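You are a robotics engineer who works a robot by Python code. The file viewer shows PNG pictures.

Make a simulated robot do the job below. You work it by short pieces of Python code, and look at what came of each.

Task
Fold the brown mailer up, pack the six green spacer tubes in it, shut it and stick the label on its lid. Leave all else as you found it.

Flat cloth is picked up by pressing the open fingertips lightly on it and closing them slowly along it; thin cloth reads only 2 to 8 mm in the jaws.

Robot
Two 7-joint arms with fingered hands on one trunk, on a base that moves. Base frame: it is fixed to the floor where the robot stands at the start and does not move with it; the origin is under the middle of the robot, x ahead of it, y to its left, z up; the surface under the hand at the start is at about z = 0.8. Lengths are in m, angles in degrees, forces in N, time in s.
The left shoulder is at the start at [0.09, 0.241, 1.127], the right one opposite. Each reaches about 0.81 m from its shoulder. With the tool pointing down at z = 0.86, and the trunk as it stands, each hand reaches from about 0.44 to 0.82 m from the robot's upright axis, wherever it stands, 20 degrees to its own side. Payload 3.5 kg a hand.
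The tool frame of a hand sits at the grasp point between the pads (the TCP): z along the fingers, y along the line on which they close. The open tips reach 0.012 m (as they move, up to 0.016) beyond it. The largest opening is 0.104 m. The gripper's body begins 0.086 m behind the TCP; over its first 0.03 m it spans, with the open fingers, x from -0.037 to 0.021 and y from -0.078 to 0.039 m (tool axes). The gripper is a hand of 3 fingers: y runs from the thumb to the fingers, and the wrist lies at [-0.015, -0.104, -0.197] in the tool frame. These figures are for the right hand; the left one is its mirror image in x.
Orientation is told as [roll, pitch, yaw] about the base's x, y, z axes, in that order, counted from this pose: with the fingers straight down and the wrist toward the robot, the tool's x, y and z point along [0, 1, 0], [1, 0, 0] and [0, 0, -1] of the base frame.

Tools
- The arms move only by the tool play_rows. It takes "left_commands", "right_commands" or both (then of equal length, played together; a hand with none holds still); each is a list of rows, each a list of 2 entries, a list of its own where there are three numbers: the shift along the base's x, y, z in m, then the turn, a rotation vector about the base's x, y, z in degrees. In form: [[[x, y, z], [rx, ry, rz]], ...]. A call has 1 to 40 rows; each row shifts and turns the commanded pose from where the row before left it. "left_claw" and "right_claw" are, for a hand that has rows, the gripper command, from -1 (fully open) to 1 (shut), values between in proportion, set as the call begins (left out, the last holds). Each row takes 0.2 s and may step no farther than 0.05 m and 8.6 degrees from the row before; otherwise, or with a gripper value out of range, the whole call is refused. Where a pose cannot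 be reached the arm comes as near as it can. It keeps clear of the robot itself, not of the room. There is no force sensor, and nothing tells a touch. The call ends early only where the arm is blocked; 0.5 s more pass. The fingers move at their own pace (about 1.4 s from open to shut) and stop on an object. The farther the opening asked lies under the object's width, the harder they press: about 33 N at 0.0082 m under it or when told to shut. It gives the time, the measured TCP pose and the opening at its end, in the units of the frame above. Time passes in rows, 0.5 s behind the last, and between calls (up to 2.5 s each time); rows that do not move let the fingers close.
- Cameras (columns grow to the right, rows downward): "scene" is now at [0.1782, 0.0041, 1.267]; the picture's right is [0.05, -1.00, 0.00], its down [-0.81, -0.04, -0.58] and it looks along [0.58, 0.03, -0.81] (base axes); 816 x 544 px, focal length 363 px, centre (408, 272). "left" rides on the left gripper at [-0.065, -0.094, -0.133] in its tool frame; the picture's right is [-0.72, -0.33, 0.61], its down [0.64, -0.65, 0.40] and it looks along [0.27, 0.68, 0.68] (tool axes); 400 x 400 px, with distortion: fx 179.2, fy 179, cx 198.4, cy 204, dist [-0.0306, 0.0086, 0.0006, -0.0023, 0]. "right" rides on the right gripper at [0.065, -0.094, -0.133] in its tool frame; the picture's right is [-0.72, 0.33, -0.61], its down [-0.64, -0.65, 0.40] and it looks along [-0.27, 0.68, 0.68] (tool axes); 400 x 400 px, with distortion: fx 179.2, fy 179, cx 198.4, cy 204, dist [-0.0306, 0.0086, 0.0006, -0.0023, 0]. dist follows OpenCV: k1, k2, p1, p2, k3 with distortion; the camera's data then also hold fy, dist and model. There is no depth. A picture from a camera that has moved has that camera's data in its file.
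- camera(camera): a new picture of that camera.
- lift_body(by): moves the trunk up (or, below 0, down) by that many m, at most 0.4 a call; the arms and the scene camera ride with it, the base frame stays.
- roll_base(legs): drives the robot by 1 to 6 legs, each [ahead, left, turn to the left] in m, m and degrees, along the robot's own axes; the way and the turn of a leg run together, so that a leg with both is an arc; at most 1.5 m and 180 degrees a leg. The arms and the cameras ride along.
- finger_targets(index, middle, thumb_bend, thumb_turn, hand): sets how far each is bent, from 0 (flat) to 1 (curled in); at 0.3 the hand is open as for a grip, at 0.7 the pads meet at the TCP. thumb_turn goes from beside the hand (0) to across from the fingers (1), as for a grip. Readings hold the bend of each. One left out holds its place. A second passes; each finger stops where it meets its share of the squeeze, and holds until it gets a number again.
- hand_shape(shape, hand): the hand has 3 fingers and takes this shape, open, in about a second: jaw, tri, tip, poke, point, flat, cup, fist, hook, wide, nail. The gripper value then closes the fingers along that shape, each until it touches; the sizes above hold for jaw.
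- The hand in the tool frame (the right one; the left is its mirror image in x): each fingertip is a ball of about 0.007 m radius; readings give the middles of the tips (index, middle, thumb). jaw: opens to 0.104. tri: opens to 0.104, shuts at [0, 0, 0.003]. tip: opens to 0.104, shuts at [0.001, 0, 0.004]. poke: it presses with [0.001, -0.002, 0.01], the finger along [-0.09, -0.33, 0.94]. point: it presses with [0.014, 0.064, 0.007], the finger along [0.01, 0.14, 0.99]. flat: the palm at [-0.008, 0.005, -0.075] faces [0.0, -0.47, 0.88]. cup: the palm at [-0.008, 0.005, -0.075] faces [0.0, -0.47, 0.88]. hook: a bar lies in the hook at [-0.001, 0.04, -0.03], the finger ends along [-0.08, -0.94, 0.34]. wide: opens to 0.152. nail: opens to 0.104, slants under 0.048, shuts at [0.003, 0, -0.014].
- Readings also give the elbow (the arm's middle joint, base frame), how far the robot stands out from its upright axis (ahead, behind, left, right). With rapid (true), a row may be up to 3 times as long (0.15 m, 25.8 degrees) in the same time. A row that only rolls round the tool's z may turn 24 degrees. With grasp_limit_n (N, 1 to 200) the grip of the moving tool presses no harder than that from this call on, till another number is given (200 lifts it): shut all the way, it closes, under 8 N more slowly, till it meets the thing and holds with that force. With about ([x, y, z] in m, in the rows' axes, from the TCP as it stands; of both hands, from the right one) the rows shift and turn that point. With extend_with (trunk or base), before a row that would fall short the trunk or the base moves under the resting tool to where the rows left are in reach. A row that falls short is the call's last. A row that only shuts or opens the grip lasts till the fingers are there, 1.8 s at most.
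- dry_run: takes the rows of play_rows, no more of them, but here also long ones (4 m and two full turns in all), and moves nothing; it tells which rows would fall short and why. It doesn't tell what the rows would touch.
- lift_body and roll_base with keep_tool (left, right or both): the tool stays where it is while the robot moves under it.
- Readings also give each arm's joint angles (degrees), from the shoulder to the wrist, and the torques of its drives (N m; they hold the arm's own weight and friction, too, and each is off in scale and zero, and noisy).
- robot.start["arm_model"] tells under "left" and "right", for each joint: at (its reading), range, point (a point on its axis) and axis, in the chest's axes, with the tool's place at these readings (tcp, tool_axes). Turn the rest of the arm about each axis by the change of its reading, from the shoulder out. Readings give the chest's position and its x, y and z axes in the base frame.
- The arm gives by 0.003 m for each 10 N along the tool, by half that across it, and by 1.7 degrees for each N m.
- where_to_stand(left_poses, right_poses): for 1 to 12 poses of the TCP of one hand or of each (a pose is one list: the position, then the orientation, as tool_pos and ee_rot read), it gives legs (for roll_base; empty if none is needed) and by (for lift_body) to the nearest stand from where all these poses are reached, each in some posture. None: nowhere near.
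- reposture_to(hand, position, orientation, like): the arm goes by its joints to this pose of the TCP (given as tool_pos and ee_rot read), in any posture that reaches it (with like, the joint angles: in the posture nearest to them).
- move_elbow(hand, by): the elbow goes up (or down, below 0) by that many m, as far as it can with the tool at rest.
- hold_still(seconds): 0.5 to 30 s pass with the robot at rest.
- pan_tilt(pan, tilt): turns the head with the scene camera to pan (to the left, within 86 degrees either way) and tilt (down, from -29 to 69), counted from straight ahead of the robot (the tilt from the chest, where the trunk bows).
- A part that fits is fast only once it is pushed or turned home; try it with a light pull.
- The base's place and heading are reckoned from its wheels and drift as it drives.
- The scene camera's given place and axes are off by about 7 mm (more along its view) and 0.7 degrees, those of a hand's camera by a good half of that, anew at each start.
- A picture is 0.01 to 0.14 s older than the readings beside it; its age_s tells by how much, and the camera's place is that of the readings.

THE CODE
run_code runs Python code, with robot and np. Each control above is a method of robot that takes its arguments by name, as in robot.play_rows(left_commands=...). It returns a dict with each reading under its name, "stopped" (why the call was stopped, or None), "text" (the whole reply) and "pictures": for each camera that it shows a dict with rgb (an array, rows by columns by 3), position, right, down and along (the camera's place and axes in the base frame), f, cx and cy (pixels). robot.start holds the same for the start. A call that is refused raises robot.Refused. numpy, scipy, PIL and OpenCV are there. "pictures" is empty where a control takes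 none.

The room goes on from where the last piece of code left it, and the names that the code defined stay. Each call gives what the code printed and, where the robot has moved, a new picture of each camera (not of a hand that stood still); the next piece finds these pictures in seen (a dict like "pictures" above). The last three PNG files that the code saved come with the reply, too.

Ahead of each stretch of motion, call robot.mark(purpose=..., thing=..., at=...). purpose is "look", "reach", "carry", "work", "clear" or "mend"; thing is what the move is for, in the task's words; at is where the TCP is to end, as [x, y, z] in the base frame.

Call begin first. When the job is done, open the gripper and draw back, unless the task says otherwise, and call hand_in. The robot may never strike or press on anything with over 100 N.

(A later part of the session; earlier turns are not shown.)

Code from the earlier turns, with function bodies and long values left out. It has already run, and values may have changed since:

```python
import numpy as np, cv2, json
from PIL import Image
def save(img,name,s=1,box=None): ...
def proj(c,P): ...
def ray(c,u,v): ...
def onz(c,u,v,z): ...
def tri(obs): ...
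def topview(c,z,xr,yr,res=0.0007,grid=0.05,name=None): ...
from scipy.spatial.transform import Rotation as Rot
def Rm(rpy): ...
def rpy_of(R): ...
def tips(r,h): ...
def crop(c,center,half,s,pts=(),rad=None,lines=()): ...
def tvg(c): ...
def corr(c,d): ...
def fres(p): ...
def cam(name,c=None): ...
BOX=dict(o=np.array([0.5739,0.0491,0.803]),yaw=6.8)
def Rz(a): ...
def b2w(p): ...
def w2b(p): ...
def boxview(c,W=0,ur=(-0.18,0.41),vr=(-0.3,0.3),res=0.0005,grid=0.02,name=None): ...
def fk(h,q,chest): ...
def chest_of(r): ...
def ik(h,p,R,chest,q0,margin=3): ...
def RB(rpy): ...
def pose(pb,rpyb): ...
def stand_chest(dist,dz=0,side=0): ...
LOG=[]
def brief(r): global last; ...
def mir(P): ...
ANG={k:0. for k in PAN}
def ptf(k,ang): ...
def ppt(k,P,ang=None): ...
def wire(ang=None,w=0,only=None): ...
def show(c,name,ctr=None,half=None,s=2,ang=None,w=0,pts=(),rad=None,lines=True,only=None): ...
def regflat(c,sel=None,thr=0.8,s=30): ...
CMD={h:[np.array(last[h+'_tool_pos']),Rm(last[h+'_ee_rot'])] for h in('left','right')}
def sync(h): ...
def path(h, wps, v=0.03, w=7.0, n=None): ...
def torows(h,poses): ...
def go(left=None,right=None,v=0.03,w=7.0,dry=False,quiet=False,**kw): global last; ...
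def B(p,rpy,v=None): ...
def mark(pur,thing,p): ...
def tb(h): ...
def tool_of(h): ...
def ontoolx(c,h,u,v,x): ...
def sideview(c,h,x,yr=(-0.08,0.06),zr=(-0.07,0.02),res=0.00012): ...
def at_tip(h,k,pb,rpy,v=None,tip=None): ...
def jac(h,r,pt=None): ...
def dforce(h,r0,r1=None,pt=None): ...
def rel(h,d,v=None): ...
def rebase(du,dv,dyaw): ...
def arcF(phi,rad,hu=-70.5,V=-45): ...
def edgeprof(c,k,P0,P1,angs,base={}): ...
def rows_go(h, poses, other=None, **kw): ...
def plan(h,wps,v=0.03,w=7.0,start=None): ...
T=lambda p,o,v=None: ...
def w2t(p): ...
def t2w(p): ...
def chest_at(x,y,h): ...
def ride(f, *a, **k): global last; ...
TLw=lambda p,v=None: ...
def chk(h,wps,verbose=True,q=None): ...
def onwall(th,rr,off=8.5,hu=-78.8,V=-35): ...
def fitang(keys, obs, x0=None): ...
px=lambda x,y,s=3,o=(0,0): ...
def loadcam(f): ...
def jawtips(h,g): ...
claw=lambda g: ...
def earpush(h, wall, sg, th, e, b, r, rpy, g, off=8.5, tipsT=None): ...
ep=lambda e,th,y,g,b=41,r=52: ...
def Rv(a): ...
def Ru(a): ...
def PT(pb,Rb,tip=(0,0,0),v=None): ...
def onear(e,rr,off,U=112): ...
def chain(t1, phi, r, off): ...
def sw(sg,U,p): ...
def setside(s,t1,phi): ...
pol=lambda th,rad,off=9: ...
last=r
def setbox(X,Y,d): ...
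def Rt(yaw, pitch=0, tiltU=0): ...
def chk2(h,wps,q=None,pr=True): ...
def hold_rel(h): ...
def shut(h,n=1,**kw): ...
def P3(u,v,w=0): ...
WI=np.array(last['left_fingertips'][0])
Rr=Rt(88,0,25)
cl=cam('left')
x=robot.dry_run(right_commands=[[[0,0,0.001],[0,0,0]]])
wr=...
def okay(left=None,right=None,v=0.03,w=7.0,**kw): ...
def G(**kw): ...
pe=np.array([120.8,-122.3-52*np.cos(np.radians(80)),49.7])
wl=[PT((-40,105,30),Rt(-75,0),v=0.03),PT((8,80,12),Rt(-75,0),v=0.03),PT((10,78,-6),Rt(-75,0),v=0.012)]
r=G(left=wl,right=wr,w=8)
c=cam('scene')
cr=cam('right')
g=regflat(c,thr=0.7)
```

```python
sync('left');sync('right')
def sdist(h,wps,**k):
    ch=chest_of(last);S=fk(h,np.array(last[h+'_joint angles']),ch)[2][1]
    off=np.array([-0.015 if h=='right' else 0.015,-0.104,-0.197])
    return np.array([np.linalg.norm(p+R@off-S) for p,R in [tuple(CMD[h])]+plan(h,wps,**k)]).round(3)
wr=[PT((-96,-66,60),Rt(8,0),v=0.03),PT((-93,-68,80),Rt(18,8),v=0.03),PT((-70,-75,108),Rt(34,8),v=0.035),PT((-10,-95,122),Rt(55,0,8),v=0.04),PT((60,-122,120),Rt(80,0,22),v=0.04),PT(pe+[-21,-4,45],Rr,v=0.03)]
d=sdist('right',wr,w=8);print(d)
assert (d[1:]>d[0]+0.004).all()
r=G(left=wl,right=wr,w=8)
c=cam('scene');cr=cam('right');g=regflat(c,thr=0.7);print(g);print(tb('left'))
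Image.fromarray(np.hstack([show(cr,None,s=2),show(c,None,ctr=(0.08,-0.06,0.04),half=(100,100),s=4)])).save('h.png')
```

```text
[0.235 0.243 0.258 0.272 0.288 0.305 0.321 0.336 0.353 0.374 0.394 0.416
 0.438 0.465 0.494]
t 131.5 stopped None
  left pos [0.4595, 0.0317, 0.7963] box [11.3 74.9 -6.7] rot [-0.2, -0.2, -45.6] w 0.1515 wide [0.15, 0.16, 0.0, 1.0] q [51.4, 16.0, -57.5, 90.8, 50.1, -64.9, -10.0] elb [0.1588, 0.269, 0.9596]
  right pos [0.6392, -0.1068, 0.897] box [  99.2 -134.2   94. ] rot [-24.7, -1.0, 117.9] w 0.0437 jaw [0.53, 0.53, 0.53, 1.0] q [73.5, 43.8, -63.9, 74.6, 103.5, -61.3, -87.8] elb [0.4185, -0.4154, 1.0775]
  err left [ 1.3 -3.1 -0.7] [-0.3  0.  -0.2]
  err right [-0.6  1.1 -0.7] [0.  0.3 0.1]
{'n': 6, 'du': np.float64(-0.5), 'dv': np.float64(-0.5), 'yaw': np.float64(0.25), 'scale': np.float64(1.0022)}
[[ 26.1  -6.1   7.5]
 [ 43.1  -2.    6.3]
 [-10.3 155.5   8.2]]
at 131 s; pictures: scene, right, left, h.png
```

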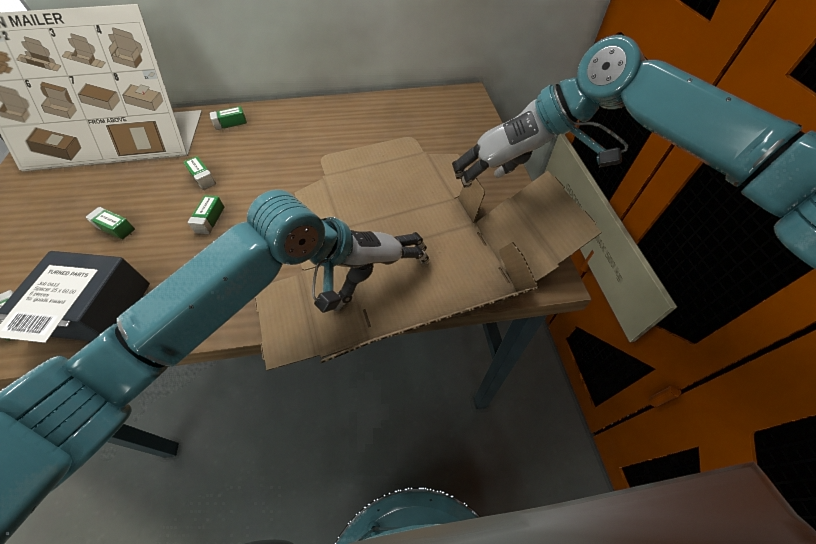

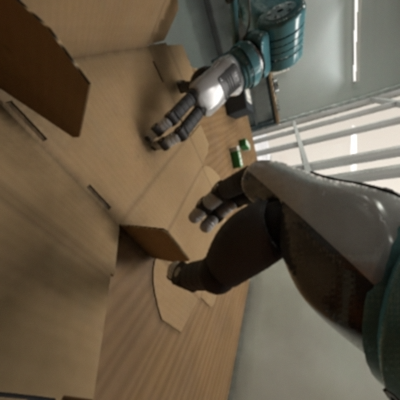

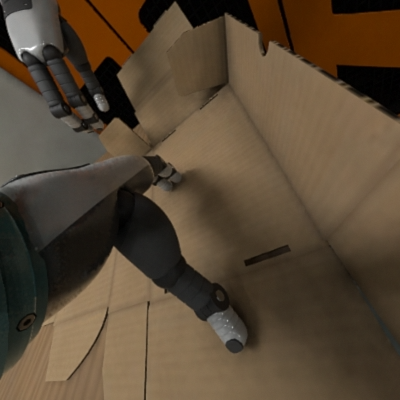

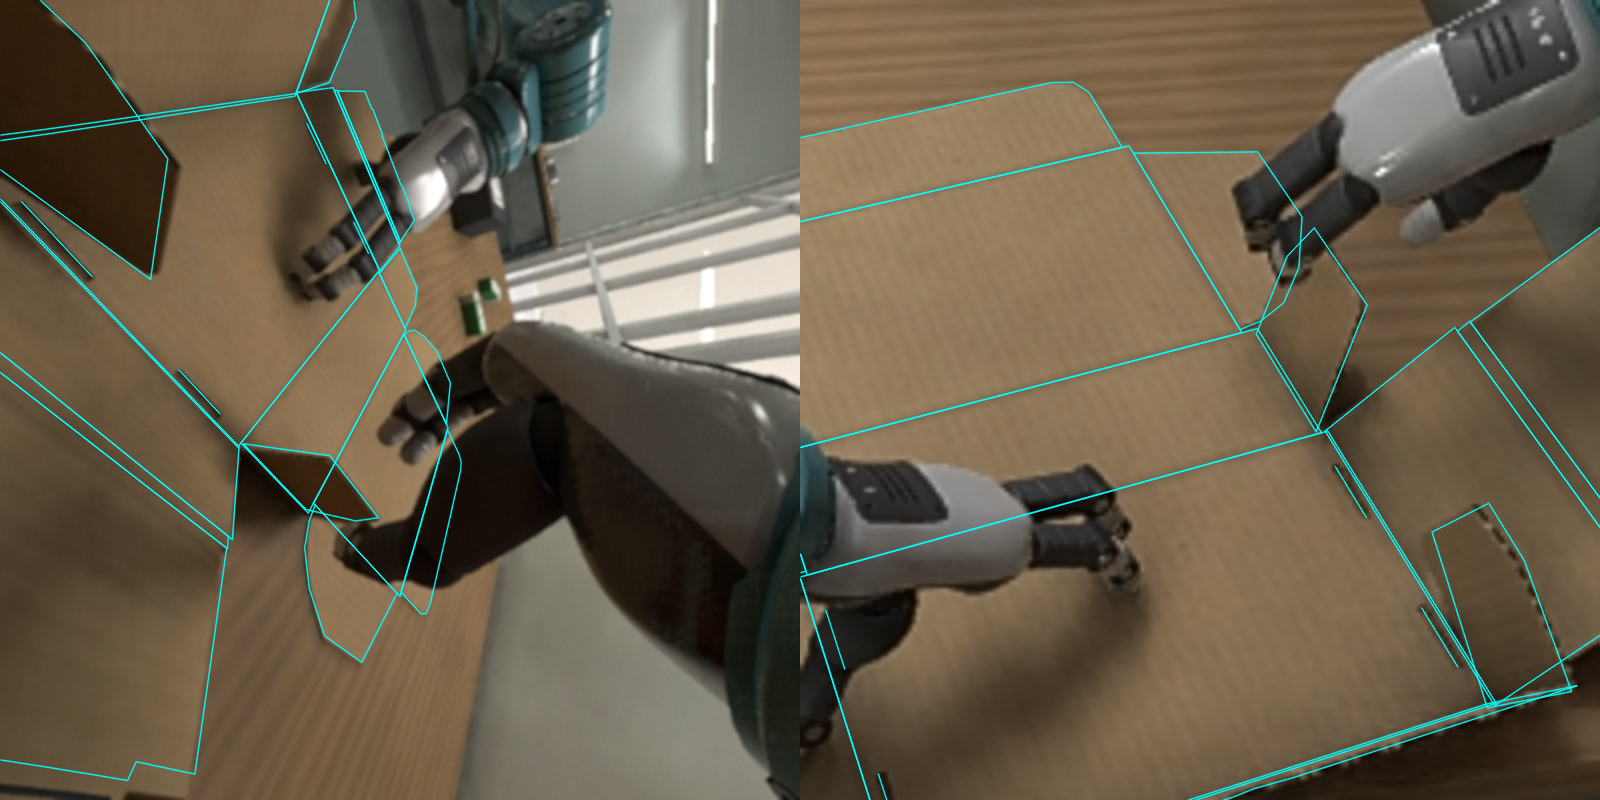

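```python
PB=np.array([-0.001,0,0.0035])
def bear(th,e,b=42,a=52,sg=-1):
    t=np.radians(th);a1=a*np.sin(np.radians(e))
    return np.array([78.8+b*np.cos(t)-a1*np.sin(t),sg*(122.3+a*np.cos(np.radians(e))),-1.5+b*np.sin(t)+a1*np.cos(t)])
rL0=last
wr=[PT(bear(0,80),Rr,PB,v=0.02)]
r=G(left=[rel('left',(0,0,-17),0.006)],right=wr);print(dforce('left',rL0))
r=shut('right',grasp_limit_n=20);print(tb('right'));rR0=r
mark('work','brown mailer',b2w(bear(90,90)/1000))
wr=[PT(bear(th,80+th/9),Rt(88,0,25+th/12),PB,v=0.009) for th in range(5,51,5)]
r=G(right=wr);print(dforce('right',rR0),tb('right'))
ANG.update(B=50,eBR=85.5)
c=cam('scene');cr=cam('right');cl=cam('left')
Image.fromarray(np.hstack([show(cr,None,s=2),show(cl,None,s=2)])).save('h.png')
show(c,'s.png',ctr=(0.05,0,0.06),half=(230,160),s=3);
```

```text
t 133.3 stopped None
  left pos [0.4599, 0.0332, 0.7932] box [12.4 76.  -9.8] rot [0.4, -1.2, -45.7] w 0.1518 wide [0.14, 0.15, 0.0, 1.0] q [51.0, 16.0, -57.6, 90.6, 49.6, -63.4, -10.8] elb [0.1566, 0.2644, 0.9549]
  right pos [0.653, -0.096, 0.8542] box [ 116.5 -131.7   51.2] rot [-24.9, -0.9, 117.7] w 0.0437 jaw [0.53, 0.53, 0.53, 1.0] q [72.2, 38.3, -65.8, 64.7, 104.6, -58.7, -94.6] elb [0.4204, -0.3899, 1.0616]
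  err left [ 2.4 -2.  13.2] [-0.6 -1.1 -0.3]
  err right [-1.9 -0.4 -1.3] [ 0.   0.1 -0.1]
[  2.   -5.5 -23.8]
t 135.4 stopped None
  left pos [0.4601, 0.0327, 0.7936] box [12.3 75.5 -9.4] rot [0.6, -1.3, -45.8] w 0.1518 wide [0.14, 0.15, 0.0, 1.0] q [51.0, 15.9, -57.5, 90.6, 49.6, -63.4, -10.8] elb [0.1566, 0.2644, 0.9549]
  right pos [0.6526, -0.0957, 0.8546] box [ 116.3 -131.2   51.6] rot [-24.9, -0.9, 117.7] w 0.0 jaw [0.7, 0.71, 0.68, 1.0] q [72.2, 38.4, -65.8, 65.0, 104.6, -58.6, -94.5] elb [0.42, -0.3919, 1.0588]
[[ 111.3 -129.3   44.7]
 [ 127.2 -126.7   54.5]
 [ 117.8 -143.6   48.8]]
t 137.5 stopped None
  left pos [0.4594, 0.0286, 0.7939] box [ 9.7 72.3 -9.1] rot [0.6, -1.6, -47.4] w 0.1518 wide [0.14, 0.16, 0.0, 1.0] q [51.1, 15.9, -57.7, 90.4, 50.7, -63.1, -12.4] elb [0.1588, 0.265, 0.9561]
  right pos [0.6063, -0.1191, 0.8666] box [  64.5 -128.7   63.6] rot [-29.2, -0.8, 117.3] w 0.0 jaw [0.7, 0.72, 0.68, 1.0] q [66.3, 51.4, -64.8, 88.5, 100.0, -50.1, -85.4] elb [0.3954, -0.4566, 1.0638]
  err right [ 1.  -2.4 -3. ] [-0.1 -0.1 -0.5]
[-9.1  4.4  7.6] [[  61.8 -126.1   57.7]
 [  73.9 -127.7   66.3]
 [  66.  -138.3   60.7]]
at 137 s; pictures: scene, right, left, h.png, s.png
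```

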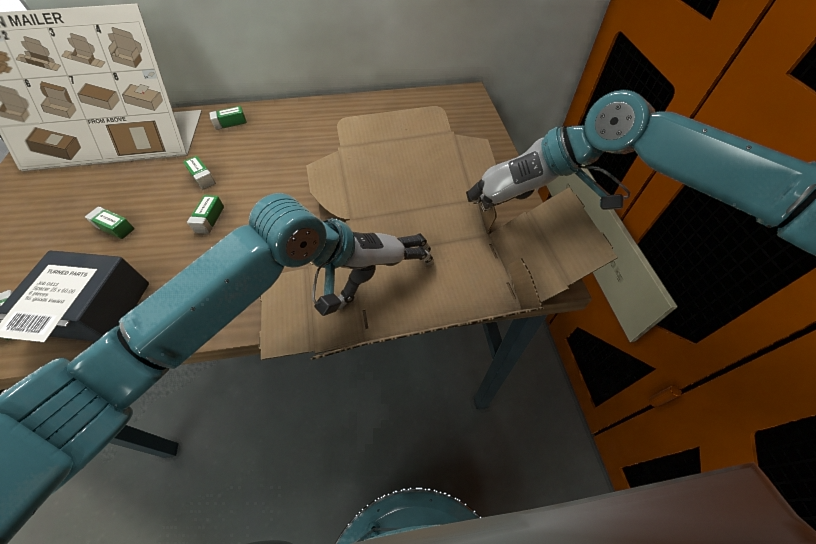

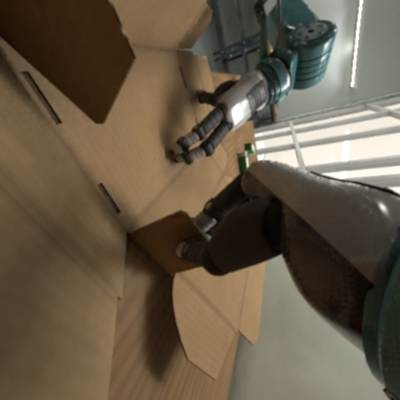

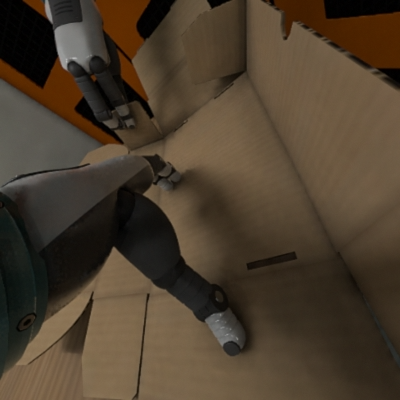

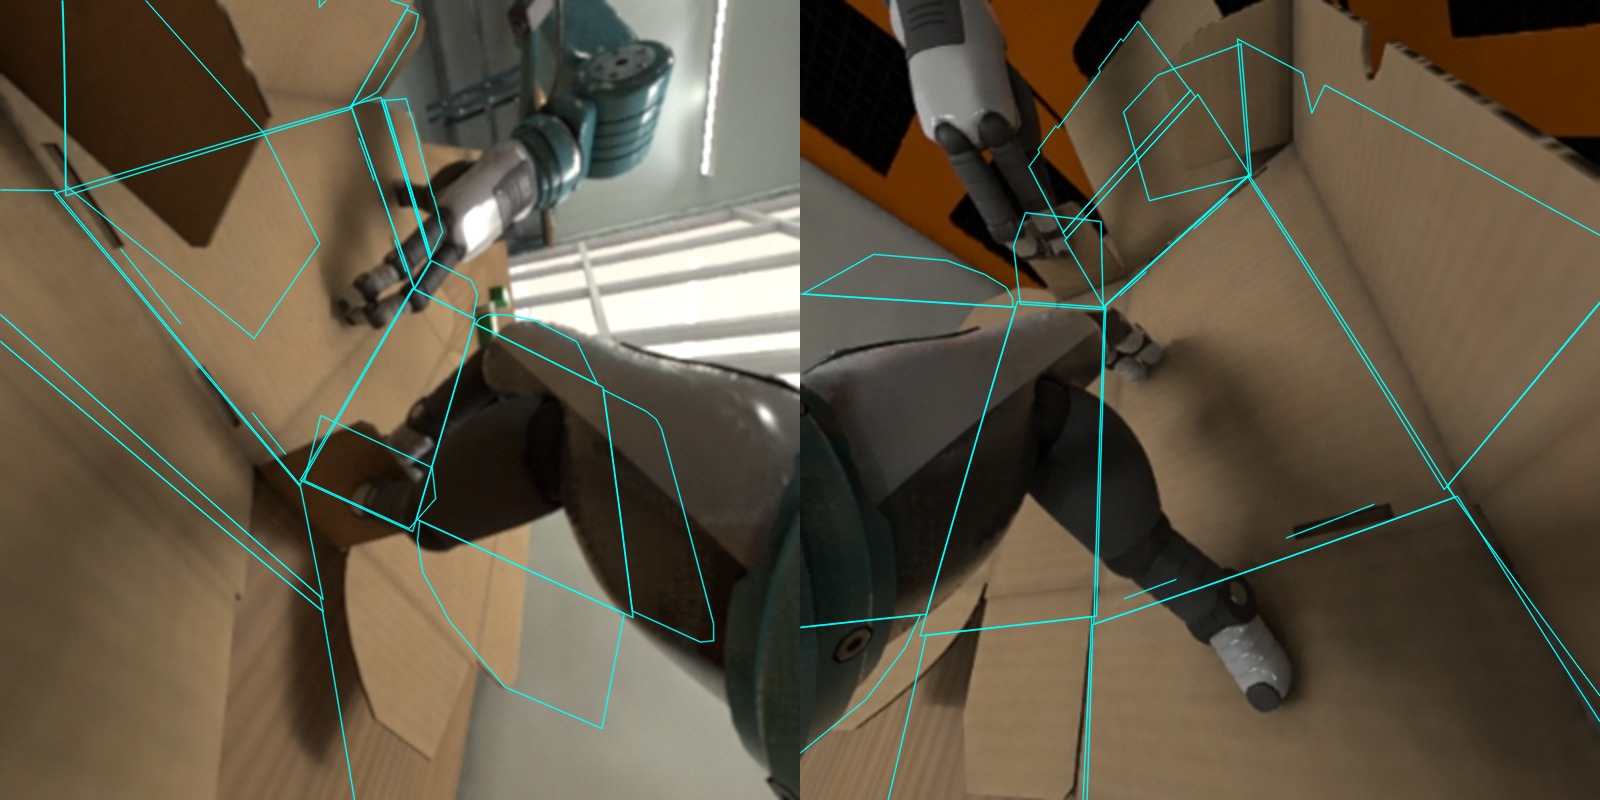

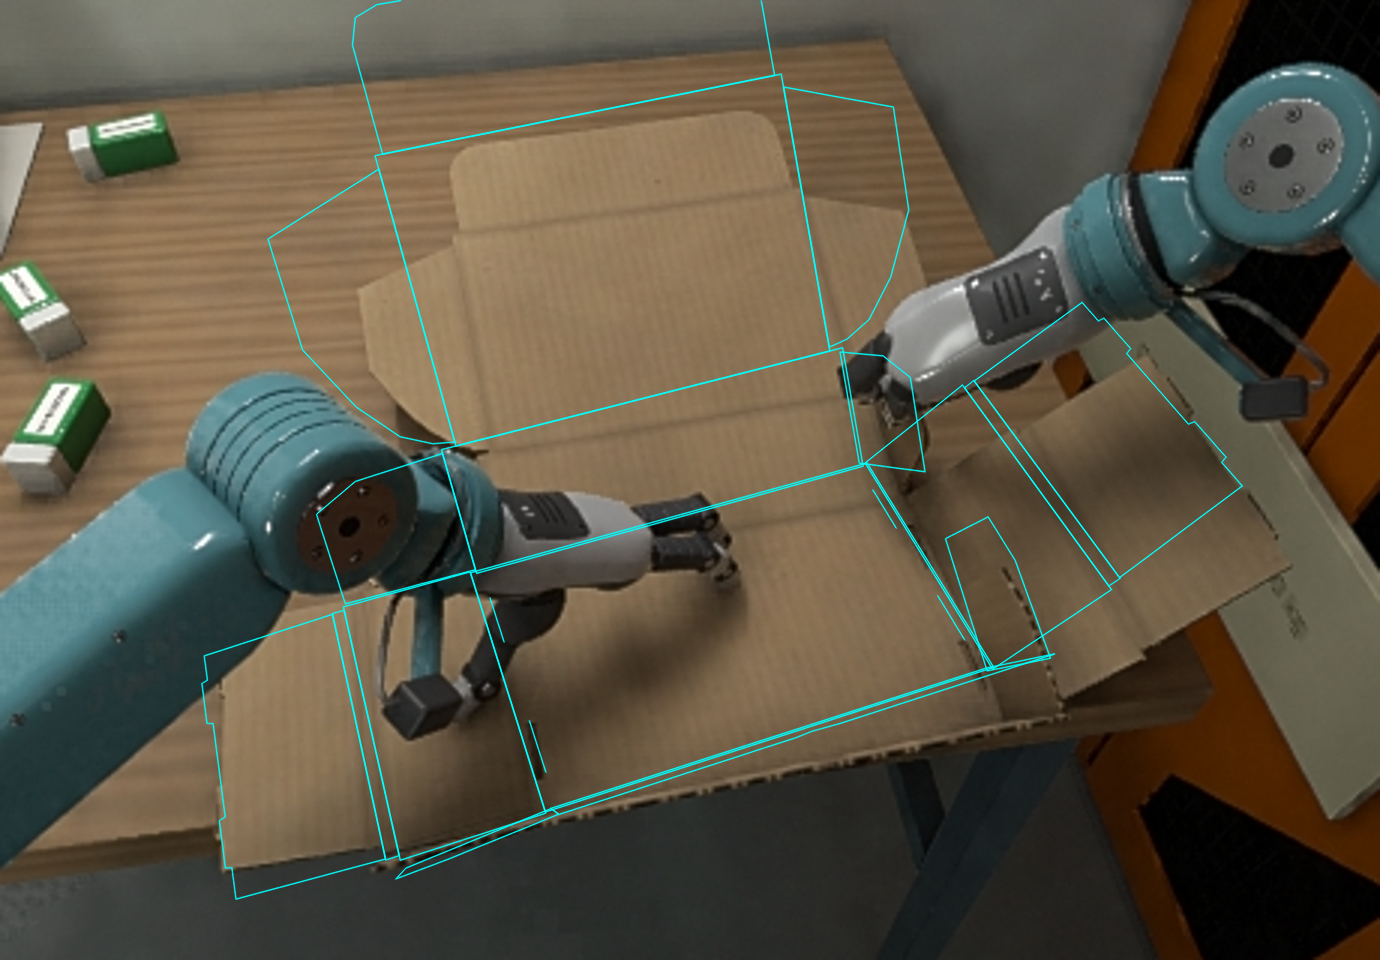

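```python
q=proj(c,b2w((0.05,0,0.06)))[0];o=(int(q[0]-230),int(q[1]-160))
f3=lambda x,y: px(x,y,3,o)
obs=[(c,'iL',(-72.5,276,0),f3(221,868)),(c,'base',(-42,119.3,0),f3(537,750)),(c,'base',(-42,-119.3,0),f3(974,664)),
 (c,'dL',(277,178,0),f3(358,291)),(c,'dR',(277,-178,0),f3(903,210)),(c,'tuck',(305.7,-110,0),f3(793,186)),(c,'tuck',(305.7,110,0),f3(452,238)),
 (c,'iR',(-72.5,-276,0),f3(1290,568)),(cr,'base',(78.8,-124,0),px(254,467,2)),(cr,'dR',(277,-178,0),px(432,757,2)),(cl,'oL',(79.5,198.6,0),px(1080-800,790,2)),(cl,'base',(-42,119.3,0),px(1343-800,521,2))]
d,res=fitang(['du','dv','dyaw','B','lid','oR'],obs[:10]+obs[11:],[-5,-5,-7,25,-5,40]);print(d,res)
rebase(d['du'],d['dv'],d['dyaw']);ANG.update(B=d['B'],lid=d['lid'],oR=d['oR']);print(BOX,w2t(BOX['o']))
Image.fromarray(np.hstack([show(cr,None,s=2),show(cl,None,s=2)])).save('h.png')
show(c,'s.png',ctr=(0.05,0,0.06),half=(230,160),s=3);print(tb('right'),tb('left'))
Rw,tw=ptf('eBR',ANG);print(((tb('right')/1000-tw)@Rw*1000).round(1))
for h in ('left','right'):
    print(h);[print(x['t'],x[h+'_joint torques']) for x in LOG[-4:]]
```

```text
{'du': np.float64(-18.2), 'dv': np.float64(-3.2), 'dyaw': np.float64(-6.9), 'B': np.float64(15.4), 'lid': np.float64(4.1), 'oR': np.float64(37.1)} [ 1.1  1.3  0.   0.7  0.1  0.2 -0.2 -0.2 -0.1  0.3  0.   0.7  2.5 -0.9
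  1.3 -0.6  0.8 -2.4  0.6 -1.3 -2.2 -0.2]
{'o': array([ 0.47242145, -0.05079401,  0.803     ]), 'yaw': np.float64(22.68)} [0.06692823 0.2437663  0.003     ]
[[  94.1 -112.4   57.7]
 [ 106.4 -112.5   66.3]
 [  99.8 -124.    60.7]] [[ 41.   -0.9   8.5]
 [ 55.7   4.9   7.7]
 [ -9.  157.7   4.5]]
[[ 109.3 -174.4   12.5]
 [ 123.4 -179.4   12.8]
 [ 115.6 -176.7    1.1]]
left
131.5 [8.77, -1.45, 4.22, 3.41, 0.16, 0.39, 0.11]
133.3 [0.61, 2.0, -2.95, -1.69, -0.54, -0.89, -0.13]
135.4 [0.42, 2.61, -2.9, -1.78, -0.61, -1.05, -0.23]
137.5 [2.05, 6.2, -1.59, -3.65, -1.7, -1.6, 0.39]
right
131.5 [10.7, 2.47, 3.92, 2.63, 0.59, 0.55, 0.2]
133.3 [11.27, 1.86, 3.8, 2.88, 0.69, 0.37, 0.15]
135.4 [10.7, 2.16, 3.7, 2.21, 0.54, 0.1, 0.09]
137.5 [9.53, 2.22, 4.5, 5.99, 2.54, -0.54, 0.47]
at 137 s; pictures: h.png, s.png
```

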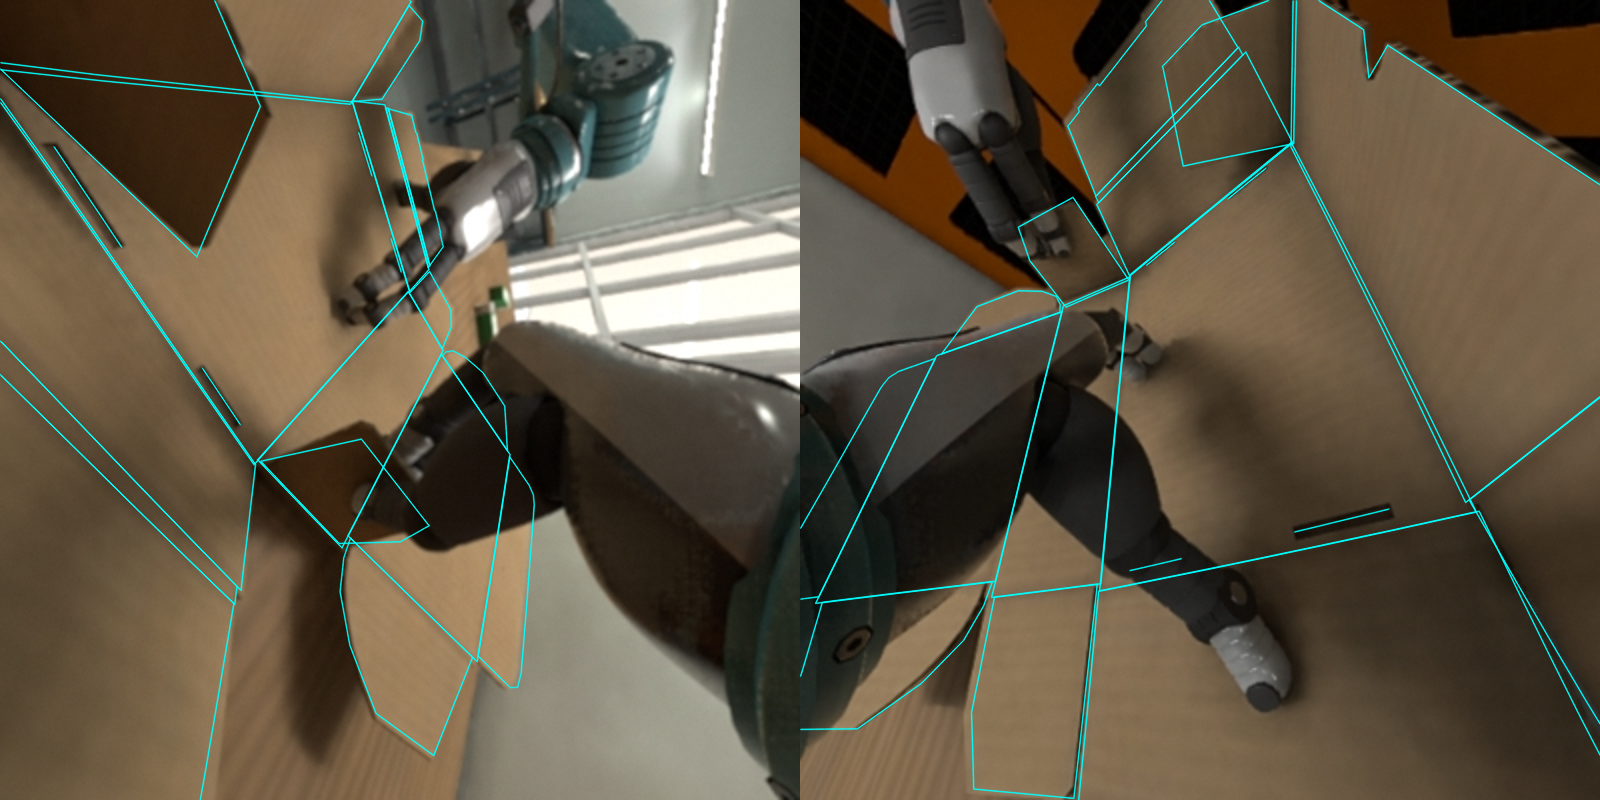

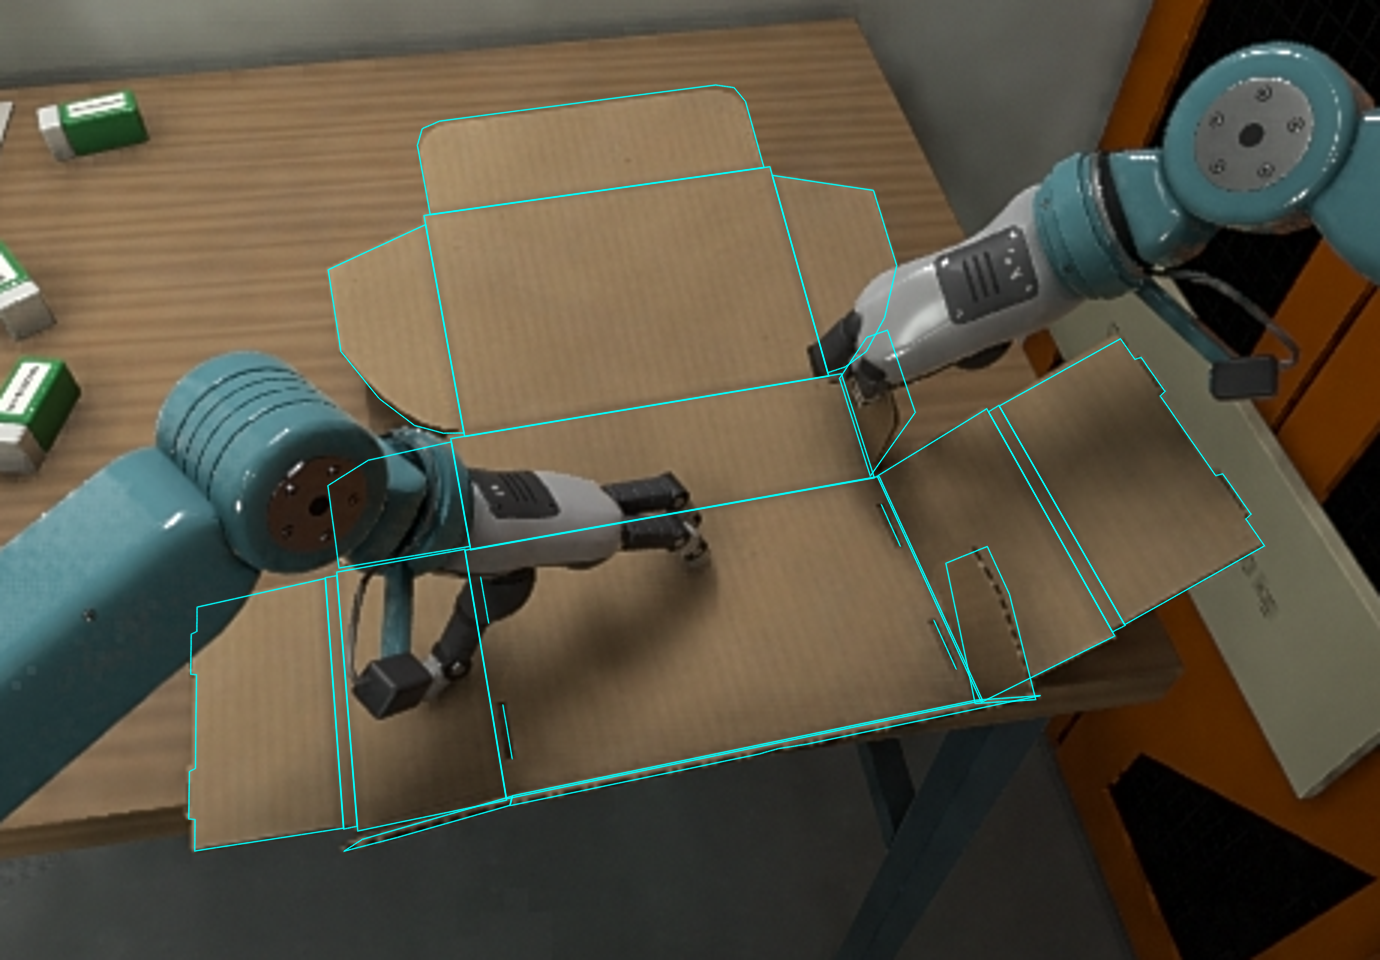

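```python
def wrench(h,r0,r1=None,pt=None):
    r1=r1 or last;J=jac(h,r1,pt);dt=np.array(r1[h+'_joint torques'])-np.array(r0[h+'_joint torques'])
    wt=1/np.array([.6,.6,.4,.4,.12,.12,.08]);x=np.linalg.lstsq(J.T*wt[:,None],dt*wt,rcond=None)[0]
    Q=Rz(BOX['yaw']);return (x[:3]@Q).round(1),(x[3:]@Q).round(2)
print(wrench('left',LOG[-4],LOG[-3]),wrench('left',LOG[-4],LOG[-2]),wrench('left',LOG[-4],LOG[-1]))
print(wrench('right',LOG[-2],LOG[-1]))
```

```text
(array([ -1.9,  -2.3, -23.2]), array([-0.49, -0.96,  0.35])) (array([ -2.5,  -0.6, -23.1]), array([-0.66, -1.07,  0.29])) (array([  0.2,   3.1, -22. ]), array([-0.24, -0.82,  1.23]))
(array([-18.8,  -0.3,   6.4]), array([ 1.13, -1.86, -0.82]))
at 137 s; pictures: none, as the robot has not moved
```

```python
pl,Rl=CMD['left']
Rl2=Rl@Rot.from_euler('x',3.5,degrees=True).as_matrix()
print((Rl2@WI-Rl@WI)*1000)
if (Rl2@WI-Rl@WI)[2]>0: Rl2=Rl@Rot.from_euler('x',-3.5,degrees=True).as_matrix()
r=go(left=[(pl+[0,0,-0.005],Rl2,0.003)]);print(wrench('left',rL0),tb('left'))
pb,Rb=hold_rel('right');print(pb+Rb@PB*1000, rpy_of(Rb), bear(16,99,37.3,54.5))
```

```text
[ 0.53085292 -0.53869325 -5.04598145]
t 138.4 stopped None
  left pos [0.4591, 0.0291, 0.7929] box [ 18.5  78.9 -10.1] rot [0.8, -0.9, -47.3] w 0.1518 wide [0.14, 0.17, 0.0, 1.0] q [51.6, 15.3, -58.0, 89.8, 50.3, -63.7, -12.2] elb [0.1616, 0.2632, 0.9567]
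  right pos [0.6064, -0.1196, 0.8661] box [  97.1 -115.1   63.1] rot [-29.2, -0.8, 117.3] w 0.0 jaw [0.7, 0.72, 0.68, 1.0] q [66.2, 51.4, -64.8, 88.4, 100.1, -50.2, -85.5] elb [0.3954, -0.4566, 1.0638]
  err left [ 0.3 -5.1 17.9] [-2.6 -3.6 -1.9]
(array([ -1.1,  -3.1, -28.4]), array([ 1.16, -1.36,  2.29])) [[ 41.1  -0.5   6.5]
 [ 56.4   5.7   5. ]
 [-10.7 157.9   4.7]]
[  98.46452459 -112.11238079   63.99831151] [-29.15181124  -0.97455252  95.15342003] [  99.81777402 -113.77432166   60.5250432 ]
at 138 s; pictures: scene
```

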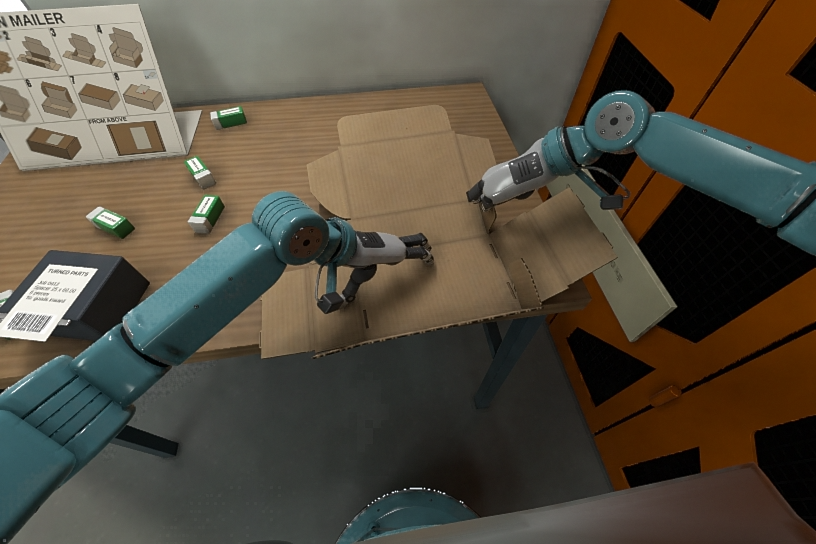

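```python
ths=[24,30,36,42,48,54,58]
wr=[PT(bear(th,98,38,55),Rt(93,0,29+(th-18)*0.33),PB,v=0.008) for th in ths]
r=G(left=[rel('left',(0,0,-3),0.003)],right=wr,grasp_limit_n=26)
print(wrench('left',rL0),tb('right'))
ANG.update(B=53,eBR=98,lid=0)
c=cam('scene');cr=cam('right');cl=cam('left')
Image.fromarray(np.hstack([show(cr,None,s=2),show(cl,None,s=2)])).save('h.png')
show(c,'s.png',ctr=(0.05,0,0.06),half=(230,160),s=3);
```

```text
t 140.2 stopped None
  left pos [0.4611, 0.0284, 0.7949] box [20.1 77.4 -8.1] rot [0.8, -1.5, -47.4] w 0.1518 wide [0.14, 0.16, 0.0, 1.0] q [51.4, 15.3, -57.9, 89.7, 50.4, -63.2, -12.6] elb [0.1608, 0.2654, 0.9568]
  right pos [0.5666, -0.1386, 0.8633] box [  53.  -117.3   60.3] rot [-42.8, 2.1, 114.5] w 0.0 jaw [0.7, 0.72, 0.68, 1.0] q [59.0, 64.1, -68.7, 110.1, 80.6, -29.5, -73.2] elb [0.3574, -0.514, 1.0727]
  err left [ 1.8 -6.6 22.9] [-3.1 -4.  -2. ]
  err right [ 3.4 -2.6 -1.2] [ 0.2 -0.6 -0.4]
(array([ -0.5,  -4.9, -34. ]), array([ 0.9 , -1.43,  2.13])) [[  51.4 -116.5   53.6]
 [  59.5 -116.2   65.6]
 [  55.2 -127.5   58.3]]
at 140 s; pictures: scene, right, h.png, s.png
```

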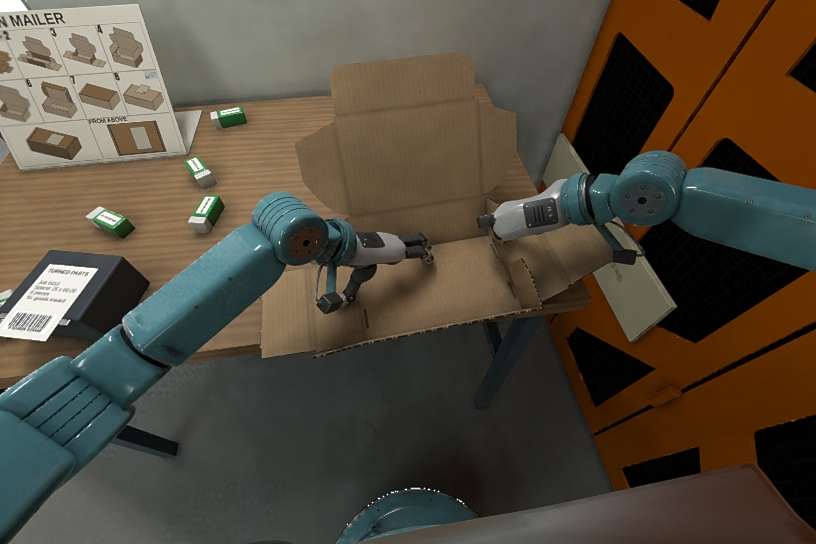

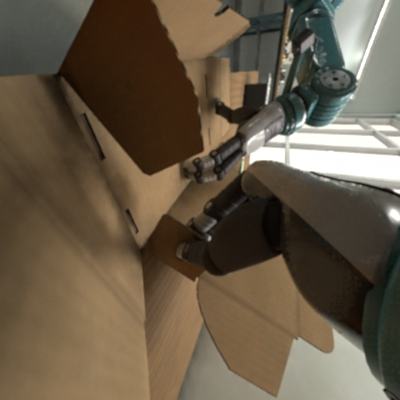

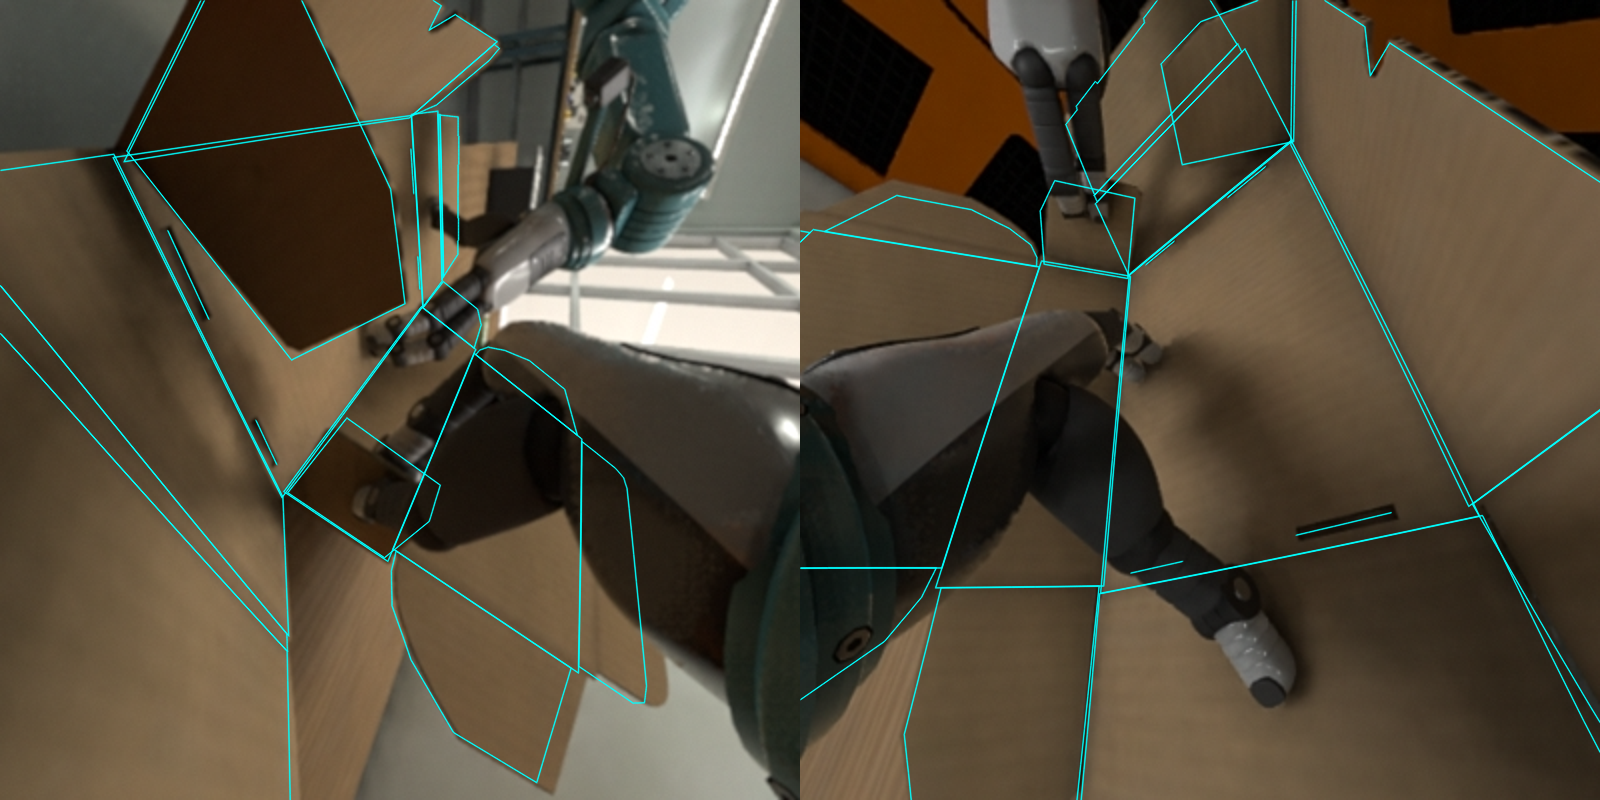

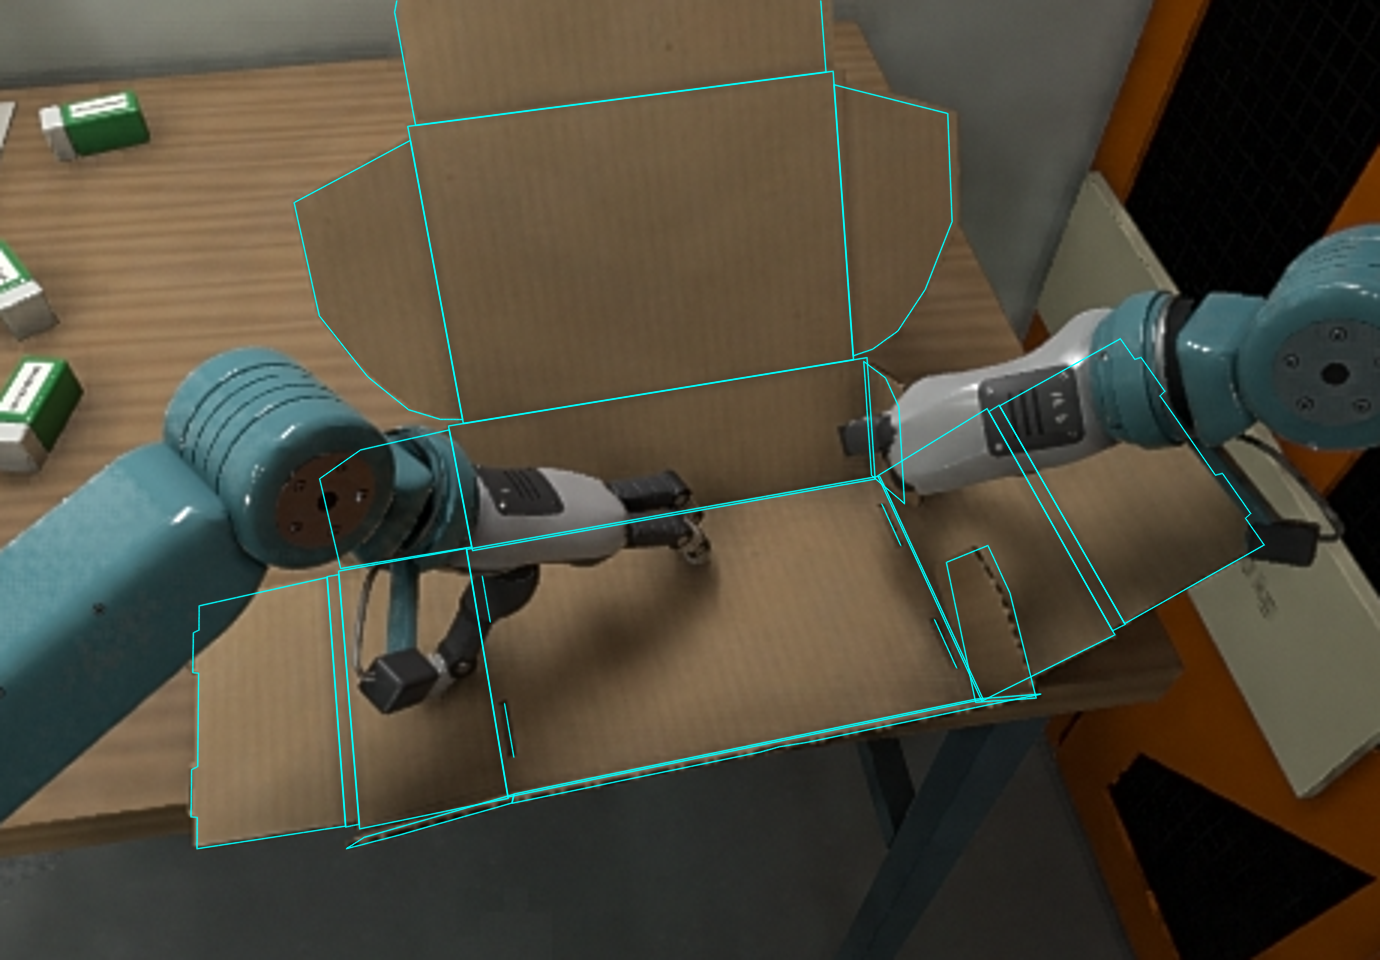

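```python
Rw,tw=ptf('eBR',{**ANG,'B':54});print(((tb('right')/1000-tw)@Rw*1000).round(1))
ths=[64,70,76,82,88]
wr=[PT(bear(th,97,36,56),Rt(92,0,42-(th-58)*0.3),PB,v=0.008) for th in ths]
r=G(right=wr)
print(tb('right'))
ANG.update(B=86,eBR=97,lid=2)
c=cam('scene');cr=cam('right');cl=cam('left')
Image.fromarray(np.hstack([show(cr,None,s=2),show(cl,None,s=2)])).save('h.png')
show(c,'s.png',ctr=(0.05,0,0.09),half=(230,180),s=3);
```

```text
[[ 107.3 -177.1   -3.3]
 [ 121.7 -177.7   -3.1]
 [ 113.3 -175.3  -14.2]]
t 141.7 stopped None
  left pos [0.4615, 0.0282, 0.7944] box [20.4 77.1 -8.6] rot [0.9, -1.2, -47.1] w 0.1517 wide [0.14, 0.15, 0.0, 1.0] q [51.5, 15.2, -57.9, 89.5, 50.1, -63.3, -12.2] elb [0.1629, 0.2612, 0.9581]
  right pos [0.5396, -0.1485, 0.843] box [  24.3 -116.1   40. ] rot [-34.1, 1.2, 114.0] w 0.0 jaw [0.7, 0.72, 0.68, 1.0] q [58.5, 64.5, -69.4, 110.4, 84.5, -34.4, -70.7] elb [0.3536, -0.5145, 1.0709]
  err right [ 2.5 -0.5  1.2] [ 0.4 -1.1 -0.3]
[[  21.7 -115.1   33.6]
 [  34.2 -114.9   44.5]
 [  27.  -125.8   38. ]]
at 142 s; pictures: scene, right, h.png, s.png
```

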